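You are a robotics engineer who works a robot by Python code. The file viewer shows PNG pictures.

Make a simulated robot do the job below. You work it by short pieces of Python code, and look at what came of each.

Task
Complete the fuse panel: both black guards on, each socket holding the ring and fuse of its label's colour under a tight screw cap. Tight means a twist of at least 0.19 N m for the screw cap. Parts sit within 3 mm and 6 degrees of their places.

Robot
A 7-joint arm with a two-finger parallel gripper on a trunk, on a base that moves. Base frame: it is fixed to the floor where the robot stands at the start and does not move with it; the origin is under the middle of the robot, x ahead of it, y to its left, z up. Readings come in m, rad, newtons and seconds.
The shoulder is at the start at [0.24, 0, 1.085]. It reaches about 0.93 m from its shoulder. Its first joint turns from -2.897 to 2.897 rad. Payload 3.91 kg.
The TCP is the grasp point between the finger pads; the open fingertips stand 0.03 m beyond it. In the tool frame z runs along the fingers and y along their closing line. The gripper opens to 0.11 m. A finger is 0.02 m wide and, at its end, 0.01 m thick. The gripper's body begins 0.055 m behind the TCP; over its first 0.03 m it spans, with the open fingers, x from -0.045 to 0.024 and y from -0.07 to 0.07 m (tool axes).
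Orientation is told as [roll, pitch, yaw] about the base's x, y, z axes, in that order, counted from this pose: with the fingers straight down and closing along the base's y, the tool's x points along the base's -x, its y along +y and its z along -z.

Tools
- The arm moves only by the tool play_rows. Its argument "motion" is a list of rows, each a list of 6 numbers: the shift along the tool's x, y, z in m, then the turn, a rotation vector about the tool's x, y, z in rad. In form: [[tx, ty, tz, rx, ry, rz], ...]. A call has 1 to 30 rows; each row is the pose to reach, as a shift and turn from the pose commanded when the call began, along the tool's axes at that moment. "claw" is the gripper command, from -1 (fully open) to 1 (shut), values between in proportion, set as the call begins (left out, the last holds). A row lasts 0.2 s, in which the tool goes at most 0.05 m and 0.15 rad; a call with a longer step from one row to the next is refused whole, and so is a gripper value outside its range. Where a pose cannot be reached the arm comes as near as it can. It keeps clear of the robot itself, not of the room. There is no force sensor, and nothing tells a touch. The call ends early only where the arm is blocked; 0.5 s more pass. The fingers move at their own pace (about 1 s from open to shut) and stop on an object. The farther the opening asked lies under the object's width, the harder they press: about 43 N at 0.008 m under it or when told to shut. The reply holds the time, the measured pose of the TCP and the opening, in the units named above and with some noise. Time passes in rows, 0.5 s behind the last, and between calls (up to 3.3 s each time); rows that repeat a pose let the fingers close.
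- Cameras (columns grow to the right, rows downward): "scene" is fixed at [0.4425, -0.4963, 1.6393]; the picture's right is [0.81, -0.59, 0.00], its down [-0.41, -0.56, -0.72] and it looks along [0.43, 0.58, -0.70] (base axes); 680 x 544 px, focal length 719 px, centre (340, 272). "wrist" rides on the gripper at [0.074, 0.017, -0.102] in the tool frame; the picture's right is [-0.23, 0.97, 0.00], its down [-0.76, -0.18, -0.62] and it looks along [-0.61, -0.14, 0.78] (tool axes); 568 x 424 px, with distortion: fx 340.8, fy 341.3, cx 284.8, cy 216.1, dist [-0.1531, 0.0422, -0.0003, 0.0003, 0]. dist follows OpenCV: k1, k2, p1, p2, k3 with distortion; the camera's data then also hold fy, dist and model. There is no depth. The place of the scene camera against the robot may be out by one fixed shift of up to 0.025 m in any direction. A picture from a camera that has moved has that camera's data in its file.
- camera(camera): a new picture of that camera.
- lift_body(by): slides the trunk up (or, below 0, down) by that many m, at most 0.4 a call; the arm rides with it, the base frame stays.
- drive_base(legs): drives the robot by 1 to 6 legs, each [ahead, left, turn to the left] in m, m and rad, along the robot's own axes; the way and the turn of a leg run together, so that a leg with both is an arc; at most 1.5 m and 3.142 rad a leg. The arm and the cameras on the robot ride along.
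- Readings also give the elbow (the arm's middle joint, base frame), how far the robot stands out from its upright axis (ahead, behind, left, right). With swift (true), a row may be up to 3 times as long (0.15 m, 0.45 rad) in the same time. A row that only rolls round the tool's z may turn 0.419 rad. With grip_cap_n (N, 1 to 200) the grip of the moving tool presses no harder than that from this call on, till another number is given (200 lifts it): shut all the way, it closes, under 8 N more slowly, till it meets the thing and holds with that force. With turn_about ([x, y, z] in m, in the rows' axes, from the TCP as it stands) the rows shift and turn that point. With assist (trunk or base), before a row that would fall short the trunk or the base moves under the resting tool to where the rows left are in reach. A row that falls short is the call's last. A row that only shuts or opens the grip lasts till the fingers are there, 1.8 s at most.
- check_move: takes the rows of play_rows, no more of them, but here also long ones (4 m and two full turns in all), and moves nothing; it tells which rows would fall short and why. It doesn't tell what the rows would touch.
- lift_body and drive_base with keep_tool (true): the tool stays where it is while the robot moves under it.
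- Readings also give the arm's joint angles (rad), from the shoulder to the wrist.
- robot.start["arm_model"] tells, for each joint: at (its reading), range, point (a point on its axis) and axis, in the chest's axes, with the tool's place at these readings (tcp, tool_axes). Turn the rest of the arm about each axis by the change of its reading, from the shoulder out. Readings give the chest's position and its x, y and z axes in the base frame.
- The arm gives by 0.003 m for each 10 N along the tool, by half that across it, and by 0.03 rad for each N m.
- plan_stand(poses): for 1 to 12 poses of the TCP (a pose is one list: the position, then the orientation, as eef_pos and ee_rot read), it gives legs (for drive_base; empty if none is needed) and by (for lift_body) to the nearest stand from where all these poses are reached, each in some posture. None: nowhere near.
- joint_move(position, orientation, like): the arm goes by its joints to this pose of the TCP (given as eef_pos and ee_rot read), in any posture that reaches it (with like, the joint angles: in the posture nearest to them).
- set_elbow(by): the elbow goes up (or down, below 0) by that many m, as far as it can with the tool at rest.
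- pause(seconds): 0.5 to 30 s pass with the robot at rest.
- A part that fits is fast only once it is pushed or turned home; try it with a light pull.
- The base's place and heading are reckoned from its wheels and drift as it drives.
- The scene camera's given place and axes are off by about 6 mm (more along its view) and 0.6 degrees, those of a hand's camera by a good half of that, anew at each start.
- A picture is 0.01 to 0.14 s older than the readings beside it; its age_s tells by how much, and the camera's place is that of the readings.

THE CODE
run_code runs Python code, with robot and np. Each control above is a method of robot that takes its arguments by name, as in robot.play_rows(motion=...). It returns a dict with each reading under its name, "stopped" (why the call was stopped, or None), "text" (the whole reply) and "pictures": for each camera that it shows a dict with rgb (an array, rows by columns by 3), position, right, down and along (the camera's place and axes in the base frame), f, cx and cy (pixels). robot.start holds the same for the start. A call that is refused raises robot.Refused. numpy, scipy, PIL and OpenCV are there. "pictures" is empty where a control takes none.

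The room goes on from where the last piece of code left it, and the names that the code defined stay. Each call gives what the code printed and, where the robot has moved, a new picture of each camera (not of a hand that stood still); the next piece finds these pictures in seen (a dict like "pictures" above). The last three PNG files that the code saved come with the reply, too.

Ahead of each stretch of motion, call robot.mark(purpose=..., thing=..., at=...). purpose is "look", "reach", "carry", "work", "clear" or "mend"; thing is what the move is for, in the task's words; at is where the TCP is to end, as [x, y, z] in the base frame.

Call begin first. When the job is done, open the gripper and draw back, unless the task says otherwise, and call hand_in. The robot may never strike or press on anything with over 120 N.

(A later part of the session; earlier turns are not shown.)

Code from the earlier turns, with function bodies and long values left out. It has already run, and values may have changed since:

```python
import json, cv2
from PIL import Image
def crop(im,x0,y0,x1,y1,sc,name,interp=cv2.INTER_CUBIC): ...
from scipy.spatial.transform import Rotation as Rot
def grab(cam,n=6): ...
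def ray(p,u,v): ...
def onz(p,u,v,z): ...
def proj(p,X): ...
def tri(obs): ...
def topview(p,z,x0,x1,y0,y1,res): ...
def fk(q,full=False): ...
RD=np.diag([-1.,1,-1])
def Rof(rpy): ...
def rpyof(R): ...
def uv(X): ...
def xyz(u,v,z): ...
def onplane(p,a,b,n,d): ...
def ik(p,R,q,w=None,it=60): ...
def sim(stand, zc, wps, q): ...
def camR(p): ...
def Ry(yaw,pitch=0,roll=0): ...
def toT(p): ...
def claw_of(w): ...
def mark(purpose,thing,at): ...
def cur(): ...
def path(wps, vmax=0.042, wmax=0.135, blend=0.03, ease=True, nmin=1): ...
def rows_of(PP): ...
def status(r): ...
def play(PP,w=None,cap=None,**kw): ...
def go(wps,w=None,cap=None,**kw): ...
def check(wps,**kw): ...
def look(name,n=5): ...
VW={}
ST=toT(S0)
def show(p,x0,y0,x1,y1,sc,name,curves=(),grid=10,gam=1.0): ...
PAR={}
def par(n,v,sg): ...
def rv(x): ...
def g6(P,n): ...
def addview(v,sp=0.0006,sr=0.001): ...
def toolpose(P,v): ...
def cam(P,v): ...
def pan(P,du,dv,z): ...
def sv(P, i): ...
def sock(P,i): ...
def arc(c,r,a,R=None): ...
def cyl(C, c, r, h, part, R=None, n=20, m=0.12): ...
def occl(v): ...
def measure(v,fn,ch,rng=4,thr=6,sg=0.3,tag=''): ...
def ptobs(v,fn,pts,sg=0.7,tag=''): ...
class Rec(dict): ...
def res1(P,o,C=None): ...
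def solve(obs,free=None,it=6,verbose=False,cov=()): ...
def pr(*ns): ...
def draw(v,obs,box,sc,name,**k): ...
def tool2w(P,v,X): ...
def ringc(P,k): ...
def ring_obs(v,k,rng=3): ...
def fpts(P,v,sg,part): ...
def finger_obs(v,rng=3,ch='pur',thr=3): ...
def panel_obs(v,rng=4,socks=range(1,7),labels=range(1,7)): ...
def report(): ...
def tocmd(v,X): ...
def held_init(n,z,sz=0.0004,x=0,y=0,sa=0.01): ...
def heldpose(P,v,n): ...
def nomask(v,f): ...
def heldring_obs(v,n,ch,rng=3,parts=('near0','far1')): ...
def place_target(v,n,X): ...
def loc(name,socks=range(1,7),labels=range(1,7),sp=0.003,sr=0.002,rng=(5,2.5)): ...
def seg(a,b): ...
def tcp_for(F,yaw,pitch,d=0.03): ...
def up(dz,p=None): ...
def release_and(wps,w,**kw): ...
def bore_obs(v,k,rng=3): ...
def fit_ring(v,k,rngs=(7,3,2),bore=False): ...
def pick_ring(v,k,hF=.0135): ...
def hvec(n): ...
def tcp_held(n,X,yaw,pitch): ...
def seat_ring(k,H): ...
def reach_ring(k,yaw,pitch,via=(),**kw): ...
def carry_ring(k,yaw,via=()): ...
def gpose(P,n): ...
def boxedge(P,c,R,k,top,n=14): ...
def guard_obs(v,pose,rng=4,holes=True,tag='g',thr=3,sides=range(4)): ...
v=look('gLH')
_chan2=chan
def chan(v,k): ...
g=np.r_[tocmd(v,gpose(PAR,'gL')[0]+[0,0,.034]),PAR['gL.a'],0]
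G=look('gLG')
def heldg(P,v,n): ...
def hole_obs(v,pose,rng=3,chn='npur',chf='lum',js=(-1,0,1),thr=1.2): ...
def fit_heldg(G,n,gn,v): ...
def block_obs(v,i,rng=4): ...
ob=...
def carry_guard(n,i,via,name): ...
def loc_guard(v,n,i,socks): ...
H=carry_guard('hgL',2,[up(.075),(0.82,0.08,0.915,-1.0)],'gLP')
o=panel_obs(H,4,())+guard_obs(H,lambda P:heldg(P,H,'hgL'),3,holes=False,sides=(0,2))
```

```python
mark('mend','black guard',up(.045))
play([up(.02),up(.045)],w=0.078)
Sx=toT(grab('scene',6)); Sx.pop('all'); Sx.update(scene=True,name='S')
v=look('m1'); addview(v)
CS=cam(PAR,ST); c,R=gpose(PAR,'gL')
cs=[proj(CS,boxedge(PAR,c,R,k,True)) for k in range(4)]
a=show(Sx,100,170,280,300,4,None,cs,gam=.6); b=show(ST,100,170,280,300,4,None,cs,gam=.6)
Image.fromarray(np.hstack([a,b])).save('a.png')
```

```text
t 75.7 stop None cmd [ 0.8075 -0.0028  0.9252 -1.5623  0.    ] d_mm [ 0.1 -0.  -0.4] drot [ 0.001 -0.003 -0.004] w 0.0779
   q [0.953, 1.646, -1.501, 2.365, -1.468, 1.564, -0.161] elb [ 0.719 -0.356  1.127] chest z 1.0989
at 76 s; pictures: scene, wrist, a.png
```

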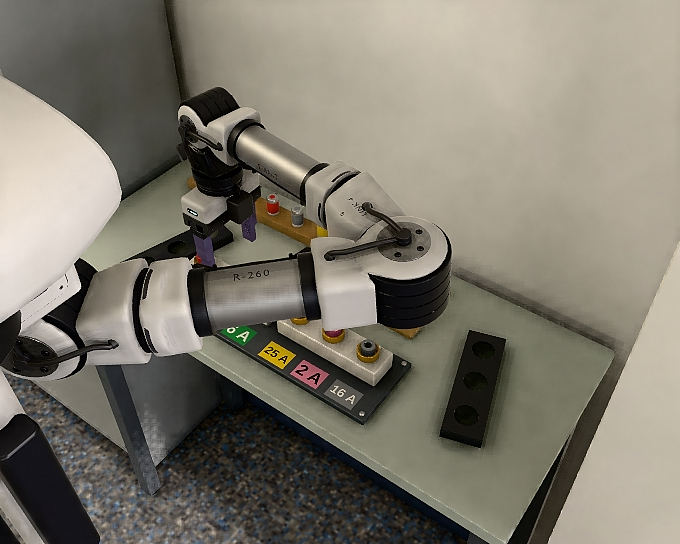

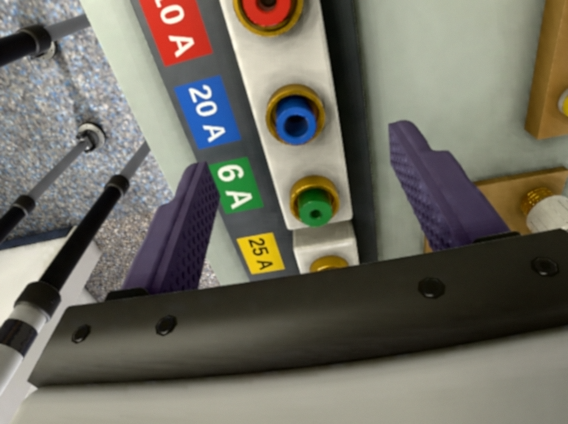

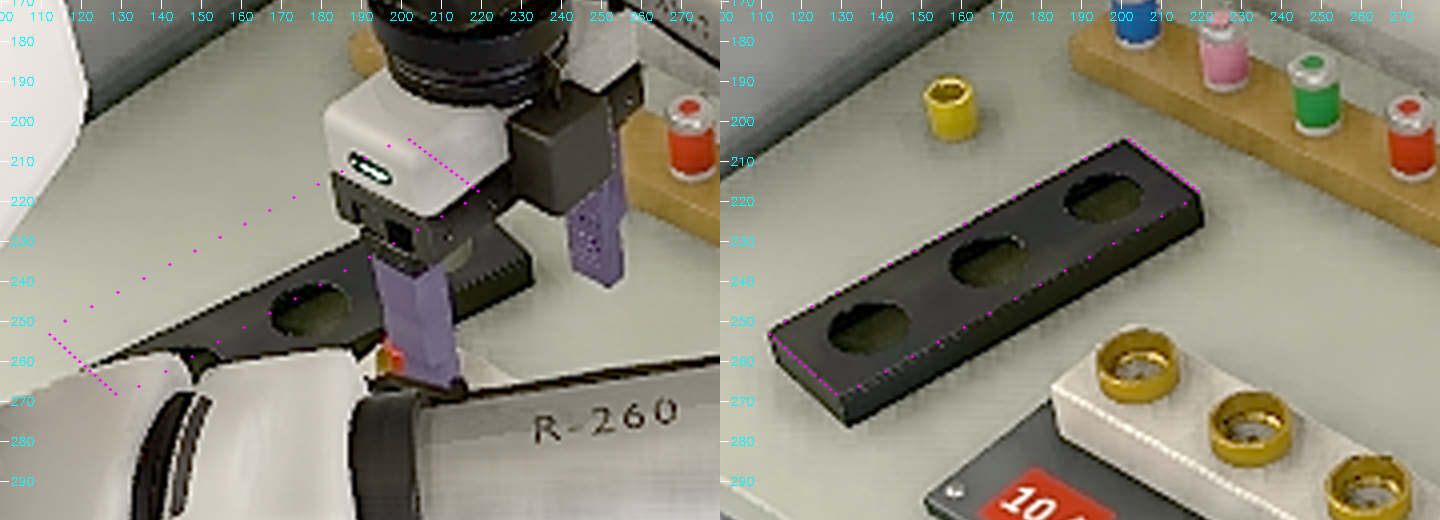

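```python
a=onz(CS,177.5,247.3,.8185); print(a)
k1=onz(CS,232.8,232.8,.8185);k2=onz(CS,232.8,241,.801); e1_=onz(CS,140,256,.8185);e2_=onz(CS,189,230.8,.8185); print(k1,k2,np.arctan2(*(e2_-e1_)[1::-1]))
par('gL.u',a[0],.01);par('gL.v',a[1],.01);par('gL.a',np.arctan2(*(e2_-e1_)[1::-1]),.05)
m=np.ones(Sx['rgb'].shape[:2],np.uint8); cv2.fillPoly(m,[np.array([(135,255),(186,228),(190,236),(190,252),(160,254)]),np.array([(217,228),(226,224),(240,232),(236,246),(217,252)])],0); Sx['_m']=m
for rng in(4,2.5):
    o=guard_obs(Sx,lambda P:gpose(P,'gL'),rng,holes=False)+hole_obs(Sx,lambda P:gpose(P,'gL'),rng,chf=None,js=(0,))
    solve(o,free=lambda n:n.startswith('gL.'),verbose=True)
pr('gL.u','gL.v','gL.a')
c,R=gpose(PAR,'gL')
print('corners',[(c+R@np.array([a*.092,b*.028,0])).round(3) for a in(-1,1) for b in(-1,1)])
print('plate corner',onz(CS,150.5,295,.81),onz(CS,183,269,.81))
draw(Sx,o,(100,200,260,290),8,'a.png',gam=.6)
```

```text
[0.82494 0.14135 0.8185 ]
[0.90712 0.09174 0.8185 ] [0.90502 0.09228 0.801  ] -0.20973792201789712
S/gbot n3 m-0.13 s0.04; S/gtop n14 m0.06 s0.09; S/hn0 n12 m0.61 s1.52
S/gbot n2 m-0.09 s0.02; S/gtop n15 m0.04 s0.08; S/hn0 n15 m0.52 s0.85
gL.u=824.44±0.48, gL.v=142.28±0.43, gL.a=-258.79±9.88
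corners [array([0.728, 0.139, 0.801]), array([0.743, 0.193, 0.801]), array([0.906, 0.092, 0.801]), array([0.921, 0.146, 0.801])]
plate corner [0.72579 0.10243 0.81   ] [0.79847 0.10363 0.81   ]
at 76 s; pictures: a.png
```

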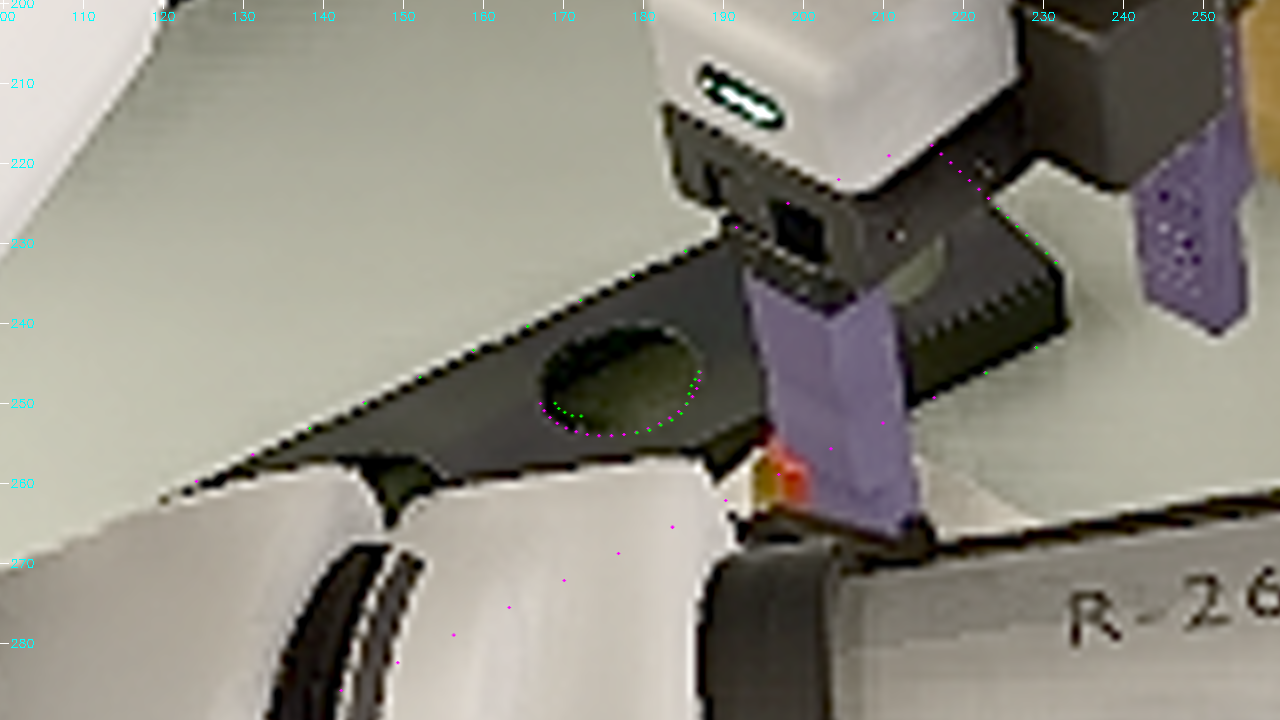

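```python
c,R=gpose(PAR,'gL'); hv=np.r_[c+R@np.array([-.012,0.002,0])+[0,0,.078],PAR['gL.a'],0]
wp=[up(.04,hv),hv]; check(wp)
mark('mend','black guard',up(-.045,hv)); go(wp,w=0.066)
v=look('gLH2'); addview(v)
for rng in(7,4,2.5):
    o=guard_obs(v,lambda P:gpose(P,'gL'),rng,holes=False)+hole_obs(v,lambda P:gpose(P,'gL'),rng); op=panel_obs(v,min(rng,4))
    solve(op,free=lambda n:n.startswith('gLH2.')); solve(o,free=lambda n:n.startswith('gL.'),verbose=rng<3)
pr('gL.u','gL.v','gL.a'); print(g6(PAR,'gLH2')*1e3)
draw(v,o+op,(0,0,568,300),2.5,'a.png',gam=.7,grid=50)
```

```text
12 rows: every row is in reach
t 78.5 stop None cmd [ 0.8133  0.1473  0.879  -0.2588  0.    ] d_mm [ 0.9 -0.4 -0.5] drot [-0.003  0.002 -0.001] w 0.066
   q [0.471, 1.564, -1.616, 2.147, -1.6, 1.538, -1.204] elb [ 0.816 -0.215  1.097] chest z 1.1027
gLH2/gtop n23 m0.17 s0.26; gLH2/hn-1 n7 m0.89 s0.15; gLH2/hf-1 n15 m0.13 s0.65; gLH2/hn0 n20 m-0.08 s0.30; gLH2/hf0 n20 m0.18 s0.24; gLH2/hn1 n20 m-0.03 s0.45
gL.u=824.90±0.08, gL.v=142.21±0.07, gL.a=-250.30±1.49
[ 0.102   -0.48348  0.12125 -0.56213  0.15679 -0.22077]
at 78 s; pictures: scene, wrist, a.png
```

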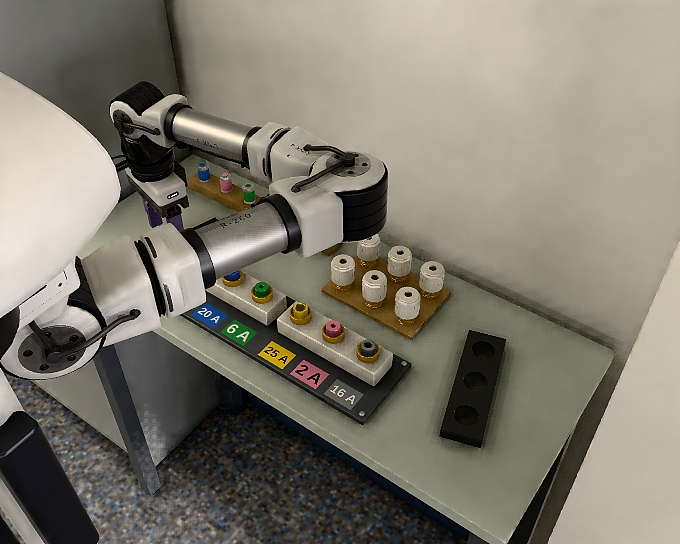

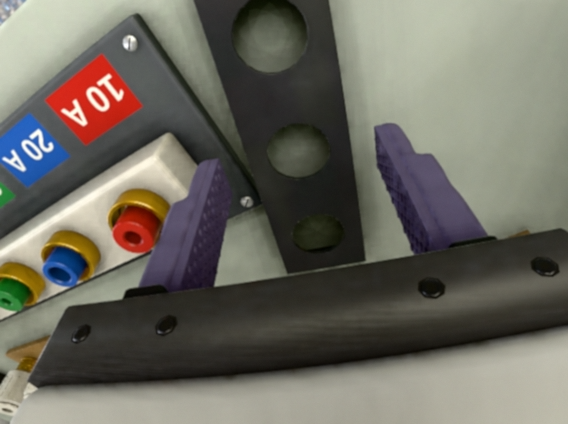

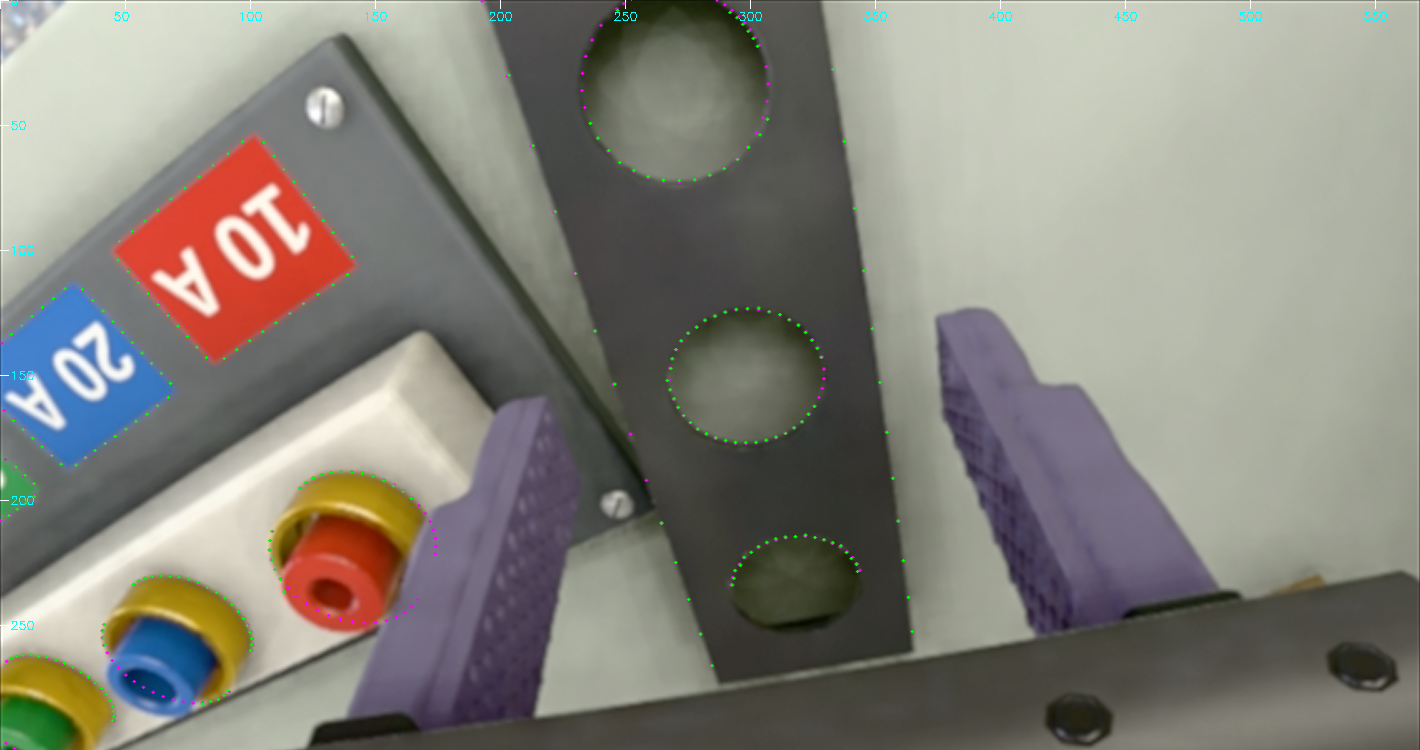

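```python
C=cam(PAR,v)
for px in((140,15),(200,104),(250,178)): print('plate side bottom',onz(C,*px,PAR['zt']).round(4))
print('plate corner',onz(C,261,204,PAR['zp']).round(4),'screw',onz(C,246.5,202,PAR['zp']+.001).round(4))
c,R=gpose(PAR,'gL')
for sx in(0,-.01,-.015,-.02,-.025,-.03):
    print(sx,[(c+R@np.array([sx+a*.0098,-(PAR['gw']+.002+.0108),0]))[:2].round(4) for a in(-1,1)])
cs=[proj(C,tool2w(PAR,v,[[.0096,sg*(.033+a),.03] for a in np.linspace(0,.012,7)])) for sg in(-1,1)]
a=show(v,180,140,240,200,10,None,cs);b=show(v,360,105,420,165,10,None,cs);Image.fromarray(np.hstack([a,b])).save('a.png')
```

```text
plate side bottom [0.7292 0.1053 0.801 ]
plate side bottom [0.7814 0.1048 0.801 ]
plate side bottom [0.8352 0.1042 0.801 ]
plate corner [0.8501 0.104  0.8102] screw [0.844  0.0973 0.8112]
0 [array([0.8053, 0.1053]), array([0.8243, 0.1004])]
-0.01 [array([0.7957, 0.1078]), array([0.8147, 0.1029])]
-0.015 [array([0.7908, 0.109 ]), array([0.8098, 0.1042])]
-0.02 [array([0.786 , 0.1102]), array([0.805 , 0.1054])]
-0.025 [array([0.7811, 0.1115]), array([0.8001, 0.1066])]
-0.03 [array([0.7763, 0.1127]), array([0.7953, 0.1079])]
at 78 s; pictures: a.png
```

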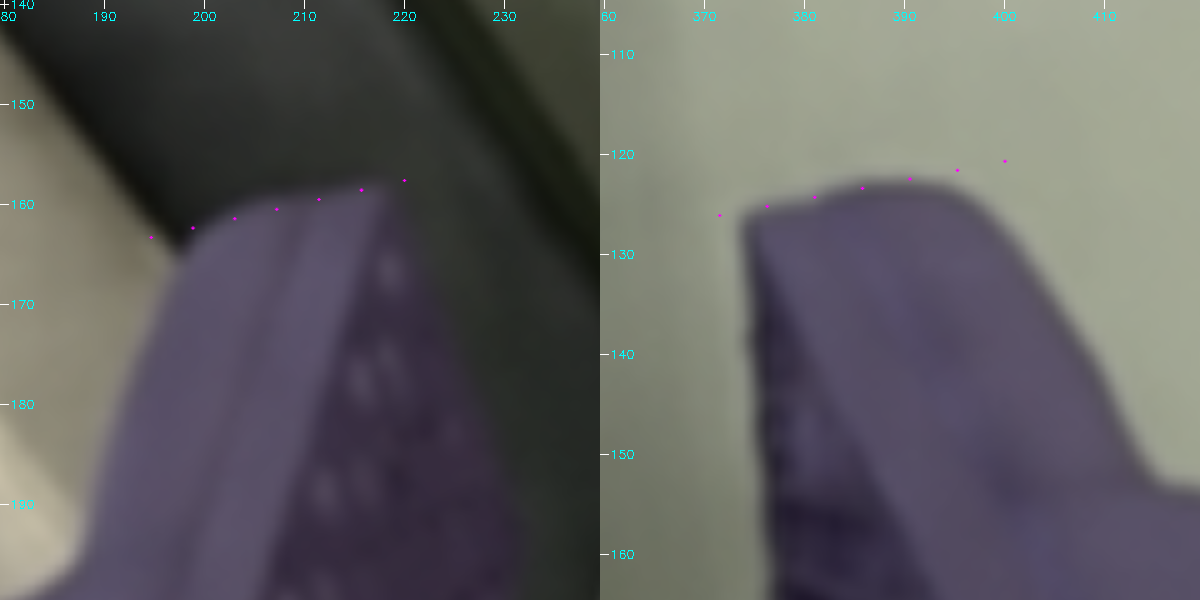

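```python
c,R=gpose(PAR,'gL'); a=PAR['gL.a']
def gp(dy,ztip): return np.r_[tocmd(v,c+R[:,1]*dy+[0,0,ztip-c[2]+.03]),a,0]
mark('mend','black guard',gp(.013,.8035))
play([gp(.002,.830),gp(.002,.816),gp(.002,.8128),gp(.008,.8128),gp(.013,.8128),gp(.013,.808),gp(.013,.8035)])
r=play([cur()],w=0.0,cap=45)
G=look('gLG2'); addview(G)
r=play([up(.008),up(.02)])
L=look('gLL2'); addview(L)
a_=show(G,150,0,450,290,2.4,None,gam=.7,grid=50);b_=show(L,150,0,450,290,2.4,None,gam=.7,grid=50);Image.fromarray(np.hstack([a_,b_])).save('a.png')
```

```text
t 80.1 stop None cmd [ 0.8279  0.1552  0.8333 -0.2503  0.    ] d_mm [-0.2  0.8 -1.2] drot [-0.001  0.    -0.002] w 0.066
   q [0.442, 1.513, -1.709, 2.075, -1.688, 1.48, -1.246] elb [ 0.821 -0.202  1.076] chest z 1.1027
t 81.4 stop None cmd [ 0.8279  0.1552  0.8333 -0.2503  0.    ] d_mm [-0.2  0.8 -1.3] drot [-0.001  0.    -0.002] w 0.0553
   q [0.442, 1.513, -1.709, 2.075, -1.688, 1.48, -1.246] elb [ 0.821 -0.202  1.076] chest z 1.1027
t 82.2 stop None cmd [ 0.8279  0.1552  0.8533 -0.2503  0.    ] d_mm [-0.1 -0.1 -0.3] drot [-0.001  0.    -0.002] w 0.0553
   q [0.445, 1.538, -1.67, 2.086, -1.648, 1.501, -1.244] elb [ 0.82  -0.206  1.087] chest z 1.1027
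at 82 s; pictures: scene, wrist, a.png
```

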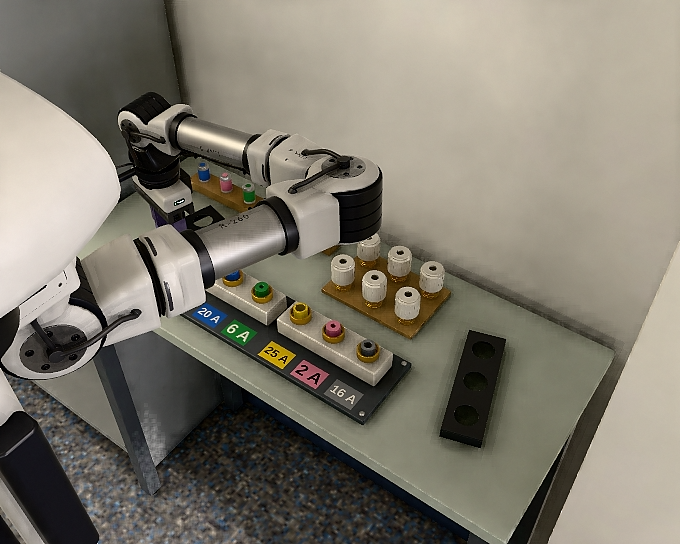

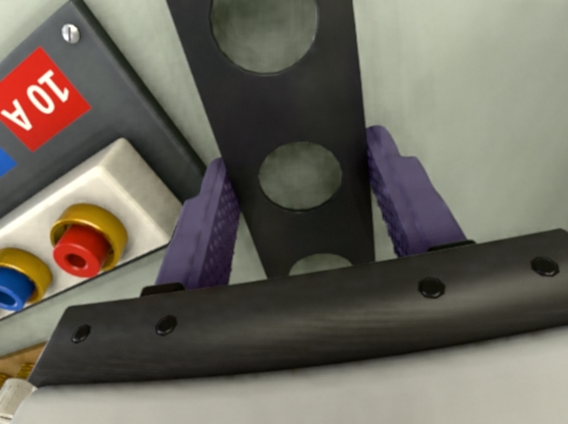

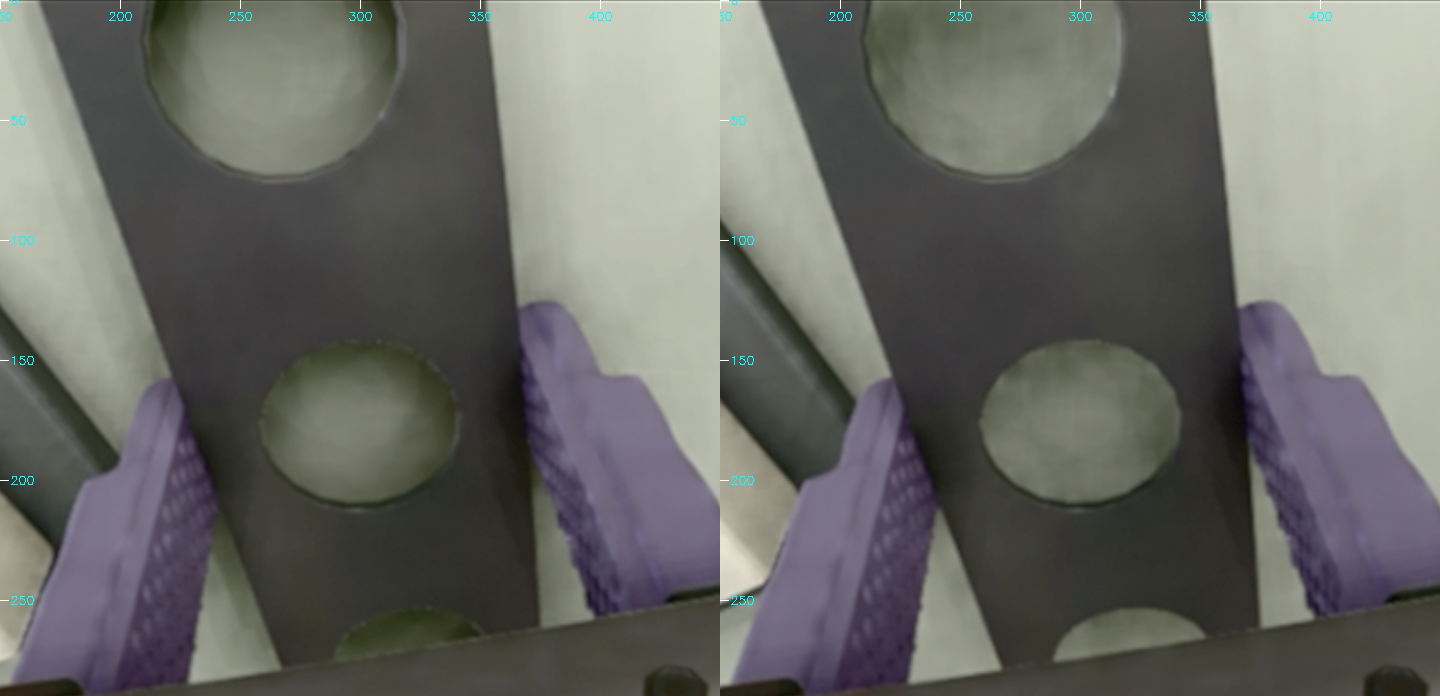

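```python
def fit_held_air(L,n,z0,sz=.0005):
    held_init(n,z0,sz=sz,x=PAR.get(n+'.x',0)); par(n+'.a',0,.002); par(n+'.b',0,.003); par(n+'.c',0,.01)
    for rng in(6,3,2):
        pose=lambda P:heldg(P,L,n)
        o=guard_obs(L,pose,rng,holes=False,sides=(0,2))+hole_obs(L,pose,rng,chn='lum',thr=3)
        solve(o,free=lambda m:m.startswith(n+'.'),verbose=rng<3)
    pr(*[n+'.'+x for x in 'xyzabc']); return o
for rng in(4,2.5):
    op=panel_obs(L,rng); solve(op,free=lambda n:n.startswith('gLL2.'))
print(g6(PAR,'gLL2')*1e3, toolpose(PAR,L)[0])
o=fit_held_air(L,'hgL',.0323)
draw(L,o,(150,0,450,290),3.5,'a.png',gam=.7,grid=50)
yaw=PAR['pa']-np.pi/2+PAR['hgL.c']
hv=tcp_held('hgL',sock(PAR,2)+[0,0,.029],yaw,0.)
wp=[up(.055),(0.818,0.08,0.912,-0.9),up(.01,hv),hv]
mark('carry','black guard',up(-.044,hv)); r=go(wp,blend=.02,vmax=.025,wmax=.1)
assert r['grip_width']>.05
H=look('gLP2'); addview(H,sp=.001,sr=.0015)
o=panel_obs(H,4,())+guard_obs(H,lambda P:heldg(P,H,'hgL'),3,holes=False,sides=(0,2))
draw(H,o,(0,0,568,300),2.5,'b.png',gam=.7,grid=50)
```

```text
[ 0.2777  -0.49975  0.1487  -0.29859  0.40866  1.04392] [0.82806 0.1547  0.85366]
gLL2/gtop n13 m0.19 s0.07; gLL2/hf-1 n15 m-0.34 s0.34; gLL2/hn0 n20 m-0.32 s0.15; gLL2/hf0 n24 m-0.35 s0.41; gLL2/hn1 n11 m-0.17 s0.15
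hgL.x=-0.09±0.13, hgL.y=0.11±0.07, hgL.z=32.79±0.18, hgL.a=-0.48±1.95, hgL.b=1.72±2.08, hgL.c=12.66±1.41
t 86.2 stop None cmd [ 0.8074 -0.0015  0.9022 -1.5521  0.    ] d_mm [-0.4 -1.  -0.1] drot [-0.002  0.001 -0.003] w 0.0553
   q [0.946, 1.621, -1.555, 2.368, -1.525, 1.548, -0.164] elb [ 0.72  -0.353  1.112] chest z 1.0944
at 86 s; pictures: scene, wrist, a.png, b.png
```

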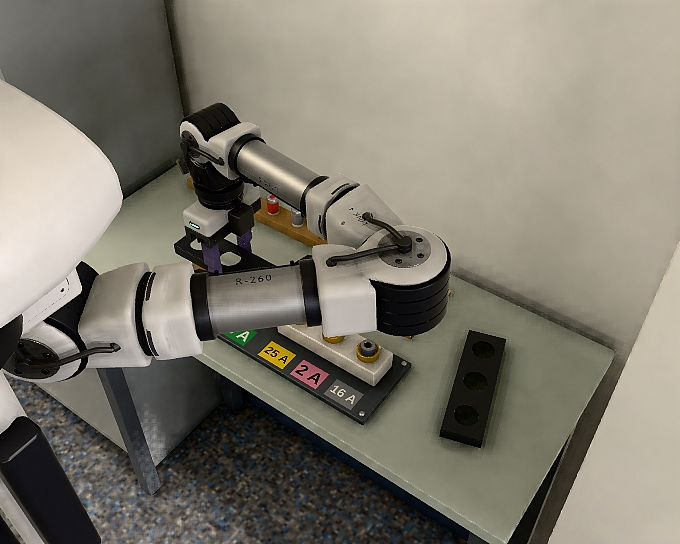

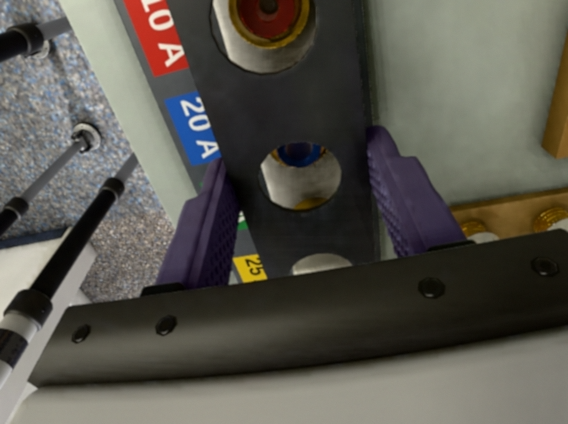

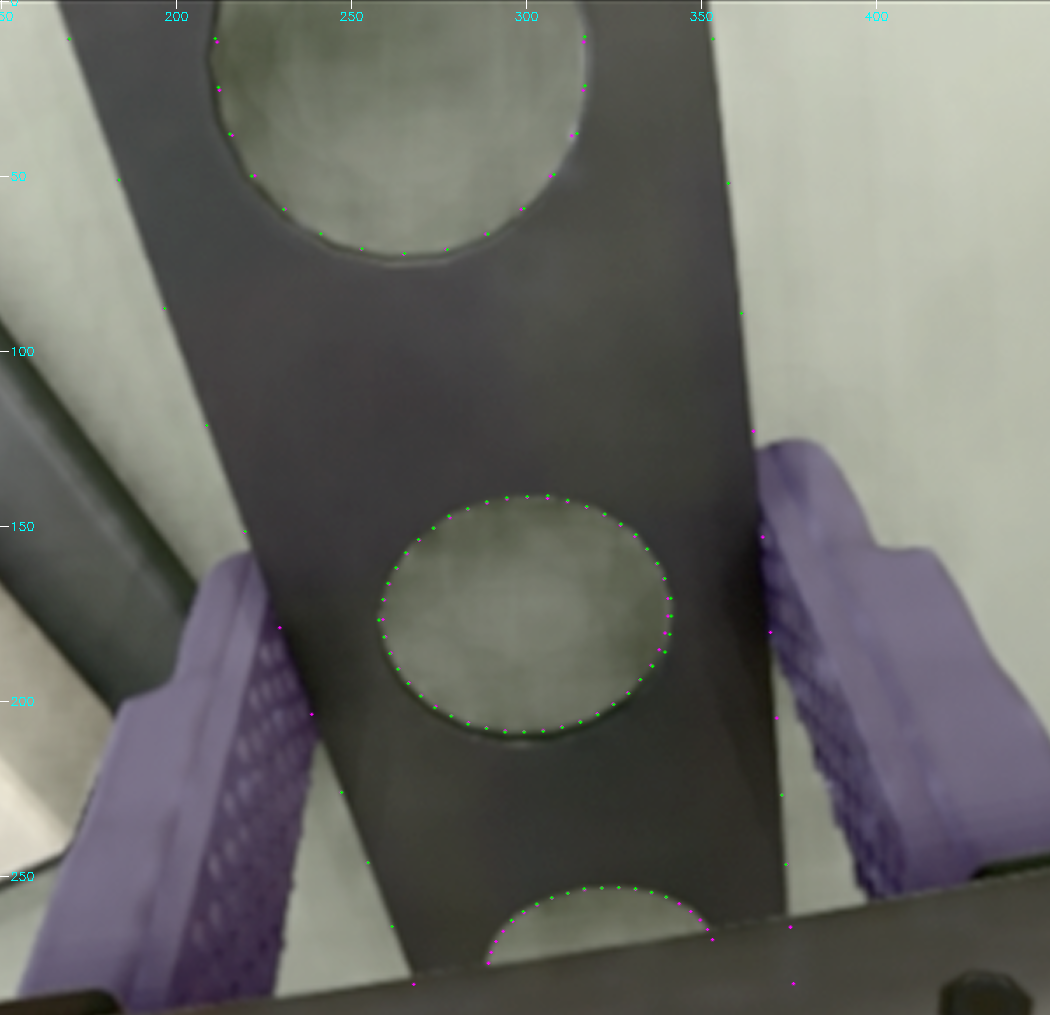

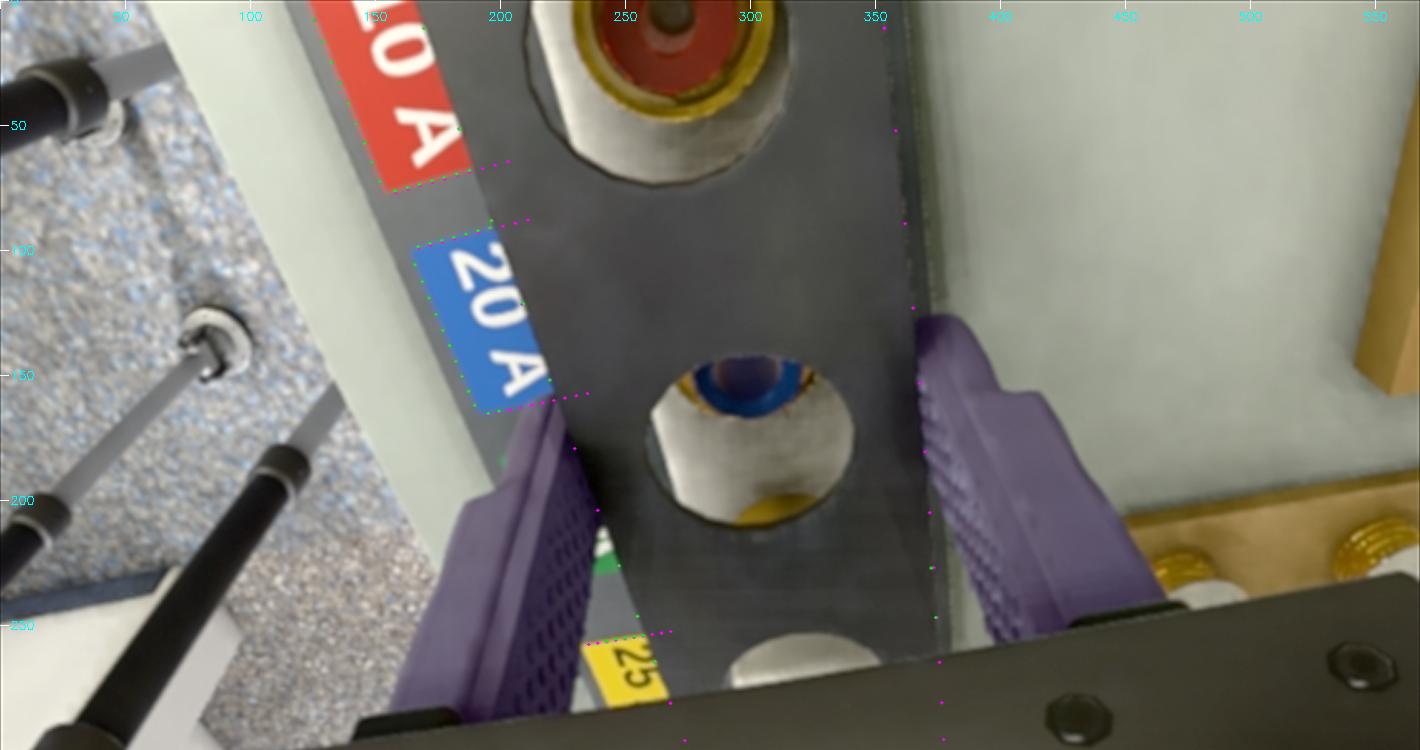

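```python
def mask_guard(v,n,holes=True):
    v.pop('_m',None); m=occl(v).copy(); C=cam(PAR,v); c,R=heldg(PAR,v,n); g=np.zeros_like(m)
    X=np.array([c+R@np.array([a*PAR['gl'],b*PAR['gw'],z]) for a in np.linspace(-1,.75,8) for b in(-1,1) for z in(0,PAR['gh'])]+[c+R@np.array([PAR['gl'],b*PAR['gw'],PAR['gh']]) for b in(-1,1)])
    cv2.fillConvexPoly(g,cv2.convexHull(proj(C,X).round().astype(np.int32)),1)
    if holes:
        for j in(-1,0,1): cv2.fillPoly(g,[proj(C,arc(c+R@np.array([j*.06,0,PAR['gh']-.001]),PAR['gr']-.0005,np.linspace(0,6.28,40))).round().astype(np.int32)],0)
    v['_m0']=m; v['_m']=m|cv2.dilate(g,np.ones((7,7),np.uint8))
def guard_state(v,n,i,socks,refit=True):
    mask_guard(v,n)
    for rng in(4,2.5):
        op=panel_obs(v,rng,socks); solve(op,free=lambda m:m.startswith(v['name']+'.'),verbose=rng<3)
    v['_m']=v['_m0']; pose=lambda P:heldg(P,v,n)
    og=guard_obs(v,pose,2.5,holes=False,sides=(0,2))+hole_obs(v,pose,2,chn='lum',thr=4)
    print('held residuals',[(x['tag'],len(x['ok']),round(float(np.median(res1(PAR,x))),2)) for x in og])
    c,R=heldg(PAR,v,n); e=c-sock(PAR,i); hd=np.arctan2(R[1,0],R[0,0])-(PAR['pa']-np.pi/2)
    print('tool-cmd',((toolpose(PAR,v)[0]-v['cmd'][:3])*1e3).round(2),'guard-seat mm',(e*1e3).round(2),'heading mrad %.1f'%(hd*1e3),'tilt',R[:2,2].round(4))
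    draw(v,op+og,(100,0,420,290),3.6,'a.png',gam=.6,grid=50)
    return e,hd
e,hd=guard_state(H,'hgL',2,(1,))
```

```text
gLP2/lab n36 m-0.05 s0.07; gLP2/far1 n11 m-0.47 s0.40
held residuals [('gtop', 8, 0.08), ('gtop', 2, 0.71), ('hf-1', 11, -0.39), ('hn0', 12, -0.57), ('hf0', 23, -0.36), ('hn1', 11, -0.31)]
tool-cmd [-0.11 -0.44  0.02] guard-seat mm [-0.1  -0.55 29.02] heading mrad -1.5 tilt [-0.0006  0.0015]
at 86 s; pictures: a.png
```

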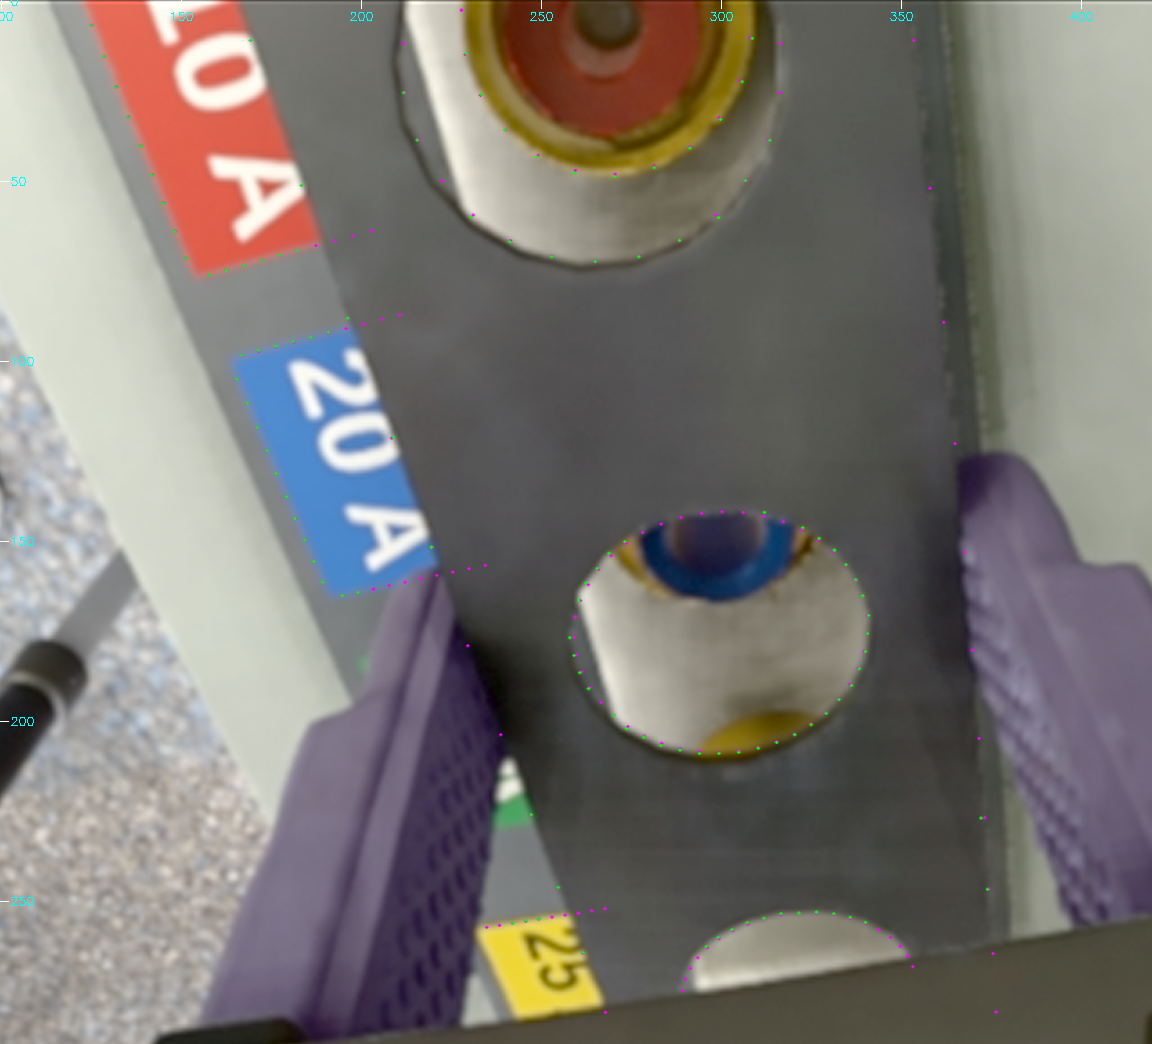

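```python
def gtarget(v,e,hd,dz): return v['cmd']+np.r_[-e[0],-e[1],-e[2]+dz,-hd,0]
mark('carry','black guard',gtarget(H,e,hd,-.015))
play([gtarget(H,e,hd,z) for z in(.018,.008,.001,-.004,-.008)])
D=look('gLD1'); addview(D,sp=.003,sr=.003); e1,hd1=guard_state(D,'hgL',2,())
```

```text
t 87.6 stop None cmd [ 0.8075 -0.001   0.8651 -1.5506  0.    ] d_mm [ 1.3  0.6 -1. ] drot [-0.002  0.001 -0.   ] w 0.0553
   q [0.937, 1.583, -1.658, 2.363, -1.625, 1.503, -0.162] elb [ 0.722 -0.35   1.097] chest z 1.0943
gLD1/lab n44 m0.04 s0.07
held residuals [('gtop', 8, -0.24), ('hf-1', 8, -0.78), ('hn0', 11, -0.31), ('hf0', 7, -0.63), ('hn1', 3, -0.16)]
tool-cmd [ 0.38  0.07 -0.09] guard-seat mm [ 0.49  0.54 -8.11] heading mrad 0.9 tilt [-0.0008  0.0006]
at 88 s; pictures: scene, wrist, a.png
```

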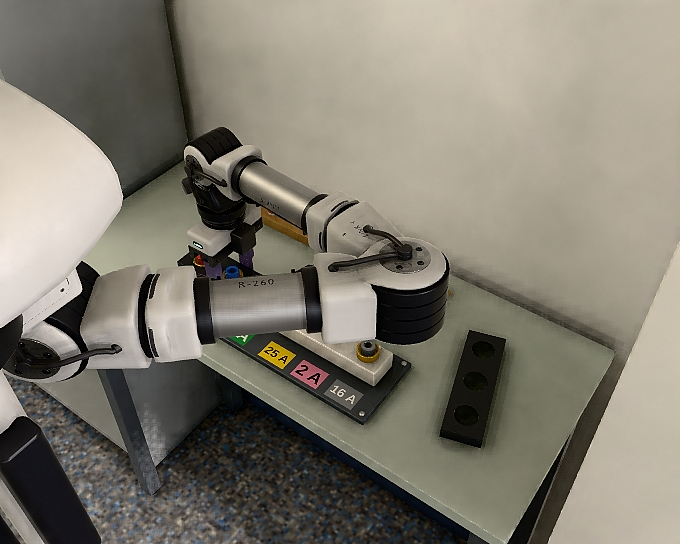

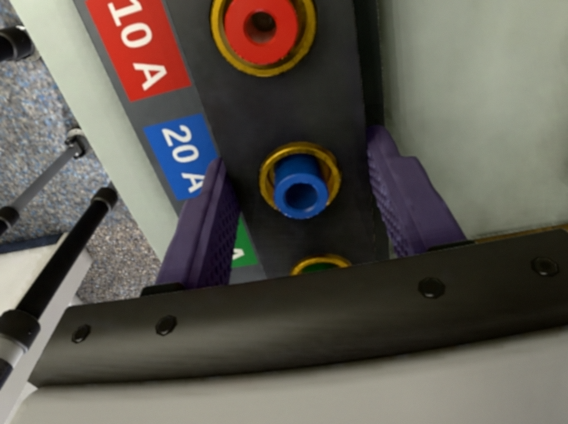

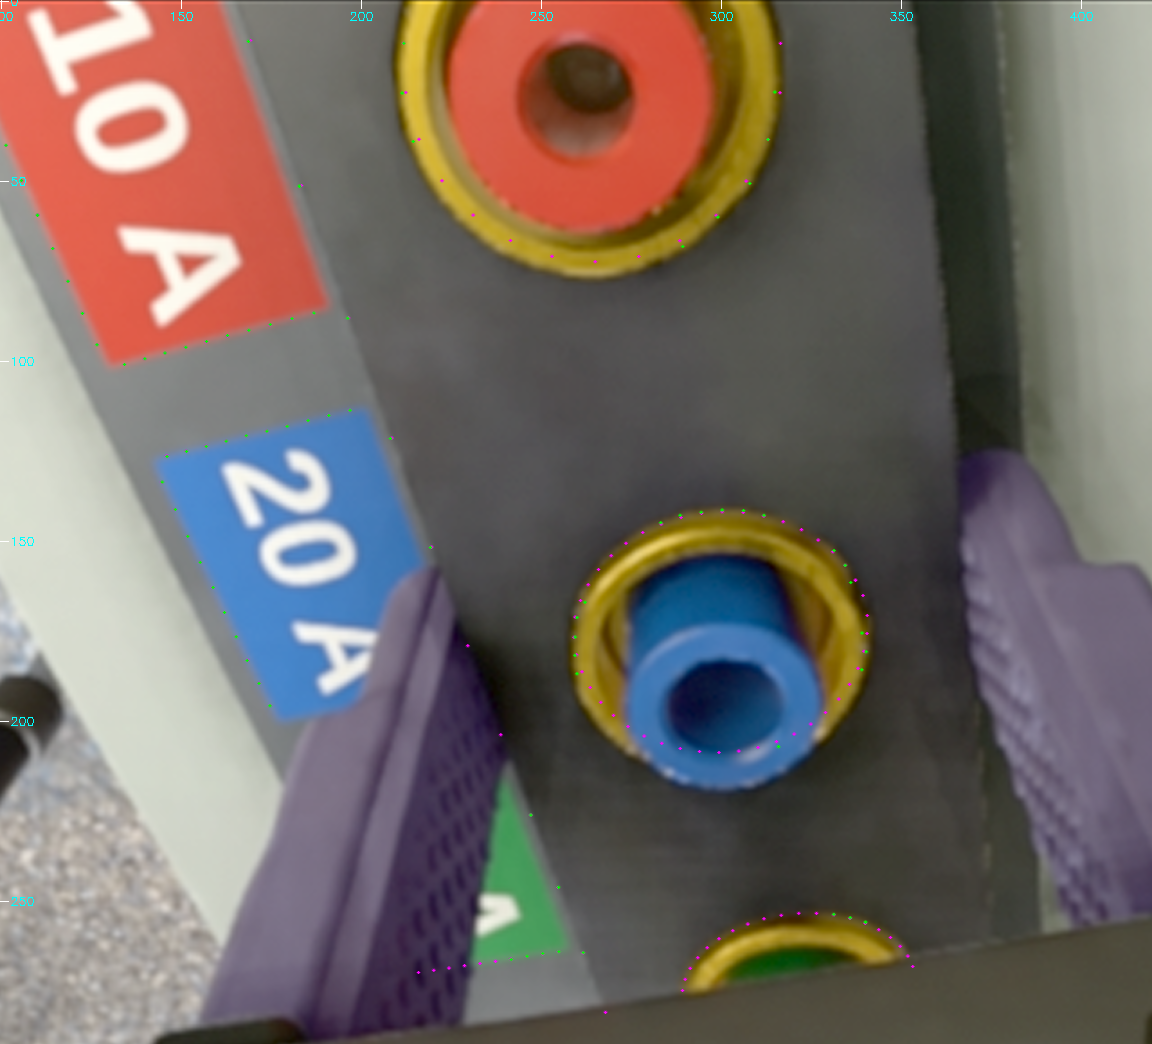

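```python
mark('work','black guard',gtarget(H,e,hd,-.015))
off=np.array([-.0002,-.0003,0,0,0])
play([gtarget(H,e,hd,z)+off for z in(-.013,-.017,-.021)])
D=look('gLD2'); addview(D,sp=.005,sr=.004); e1,hd1=guard_state(D,'hgL',2,())
```

```text
t 88.4 stop None cmd [ 0.8073 -0.0013  0.8521 -1.5506  0.    ] d_mm [0.5 2.  5.1] drot [-0.     0.003  0.002] w 0.0553
   q [0.935, 1.573, -1.679, 2.358, -1.644, 1.494, -0.164] elb [ 0.722 -0.353  1.095] chest z 1.096
gLD2/lab n59 m-0.00 s0.05
held residuals [('gtop', 8, -0.31), ('hf-1', 5, 0.12), ('hn0', 13, -0.38), ('hf0', 4, -0.93), ('hn1', 5, -0.34)]
tool-cmd [0.56 0.33 5.52] guard-seat mm [  0.39   0.53 -15.49] heading mrad 2.4 tilt [ 0.0018 -0.0001]
at 88 s; pictures: scene, wrist, a.png
```

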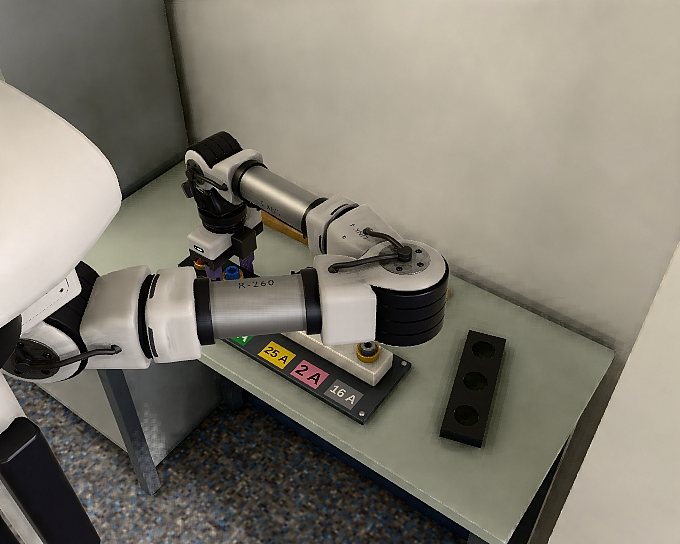

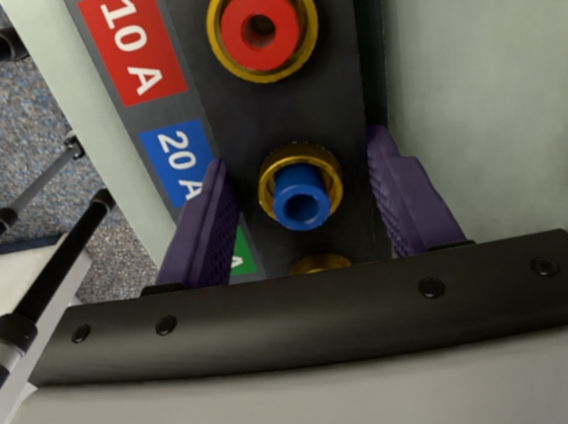

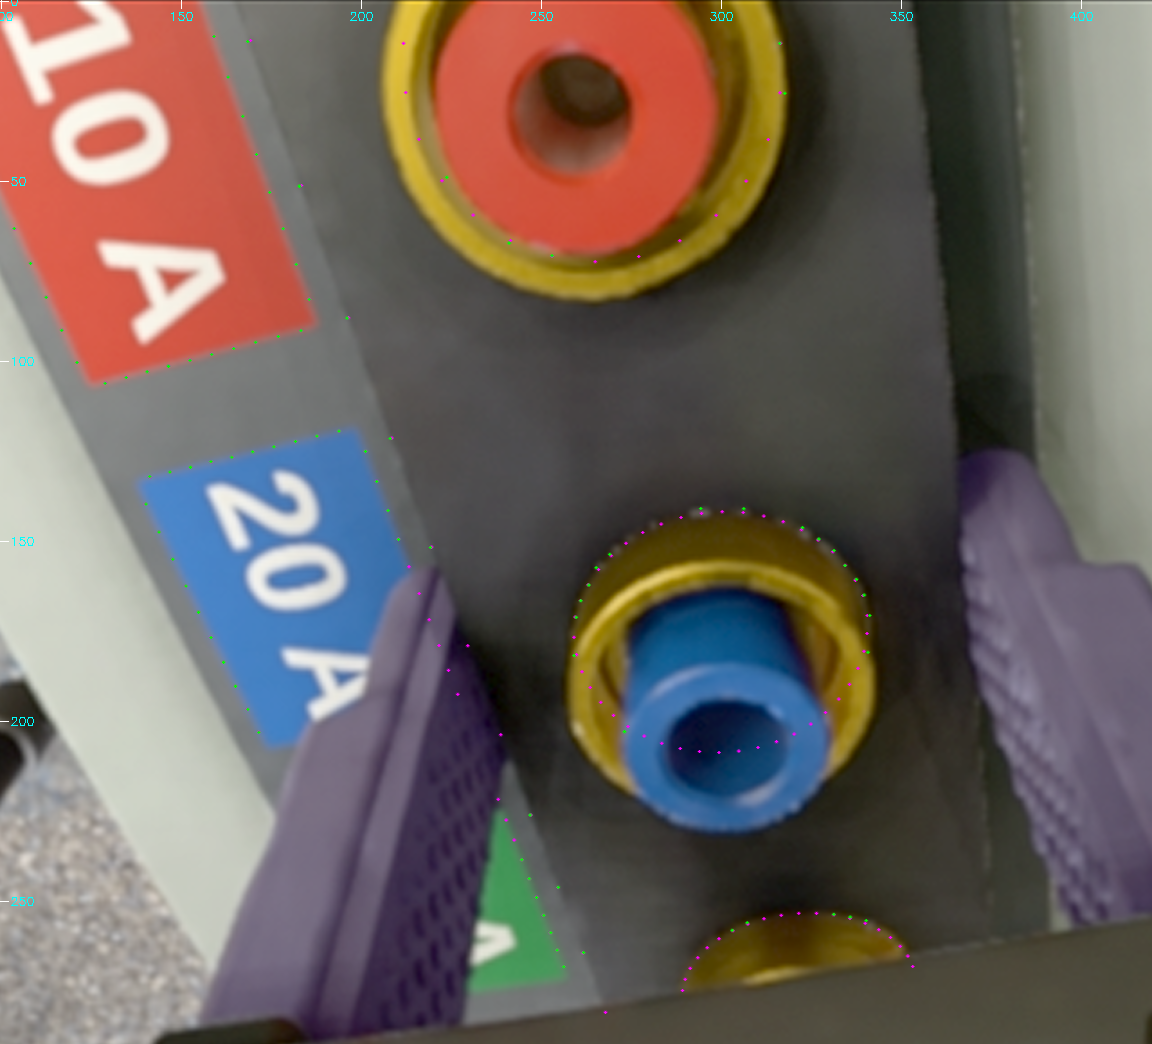

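```python
play([gtarget(H,e,hd,z)+off for z in(-.016,-.013)])
D=look('gLD3'); addview(D,sp=.005,sr=.004); e1,hd1=guard_state(D,'hgL',2,())
```

```text
t 89.1 stop None cmd [ 0.8073 -0.0013  0.8601 -1.5506  0.    ] d_mm [ 0.5  0.4 -0.3] drot [-0.002  0.001 -0.   ] w 0.0553
   q [0.935, 1.578, -1.672, 2.361, -1.639, 1.496, -0.161] elb [ 0.721 -0.35   1.096] chest z 1.0953
gLD3/lab n63 m-0.01 s0.05
held residuals [('gtop', 8, -0.28), ('hf-1', 3, 1.01), ('hn0', 7, -0.13), ('hf0', 4, -1.19), ('hn1', 7, -0.35)]
tool-cmd [ 0.59  0.38 -0.55] guard-seat mm [  0.52   0.56 -13.57] heading mrad 1.2 tilt [-0.0011  0.0004]
at 89 s; pictures: scene, wrist, a.png
```

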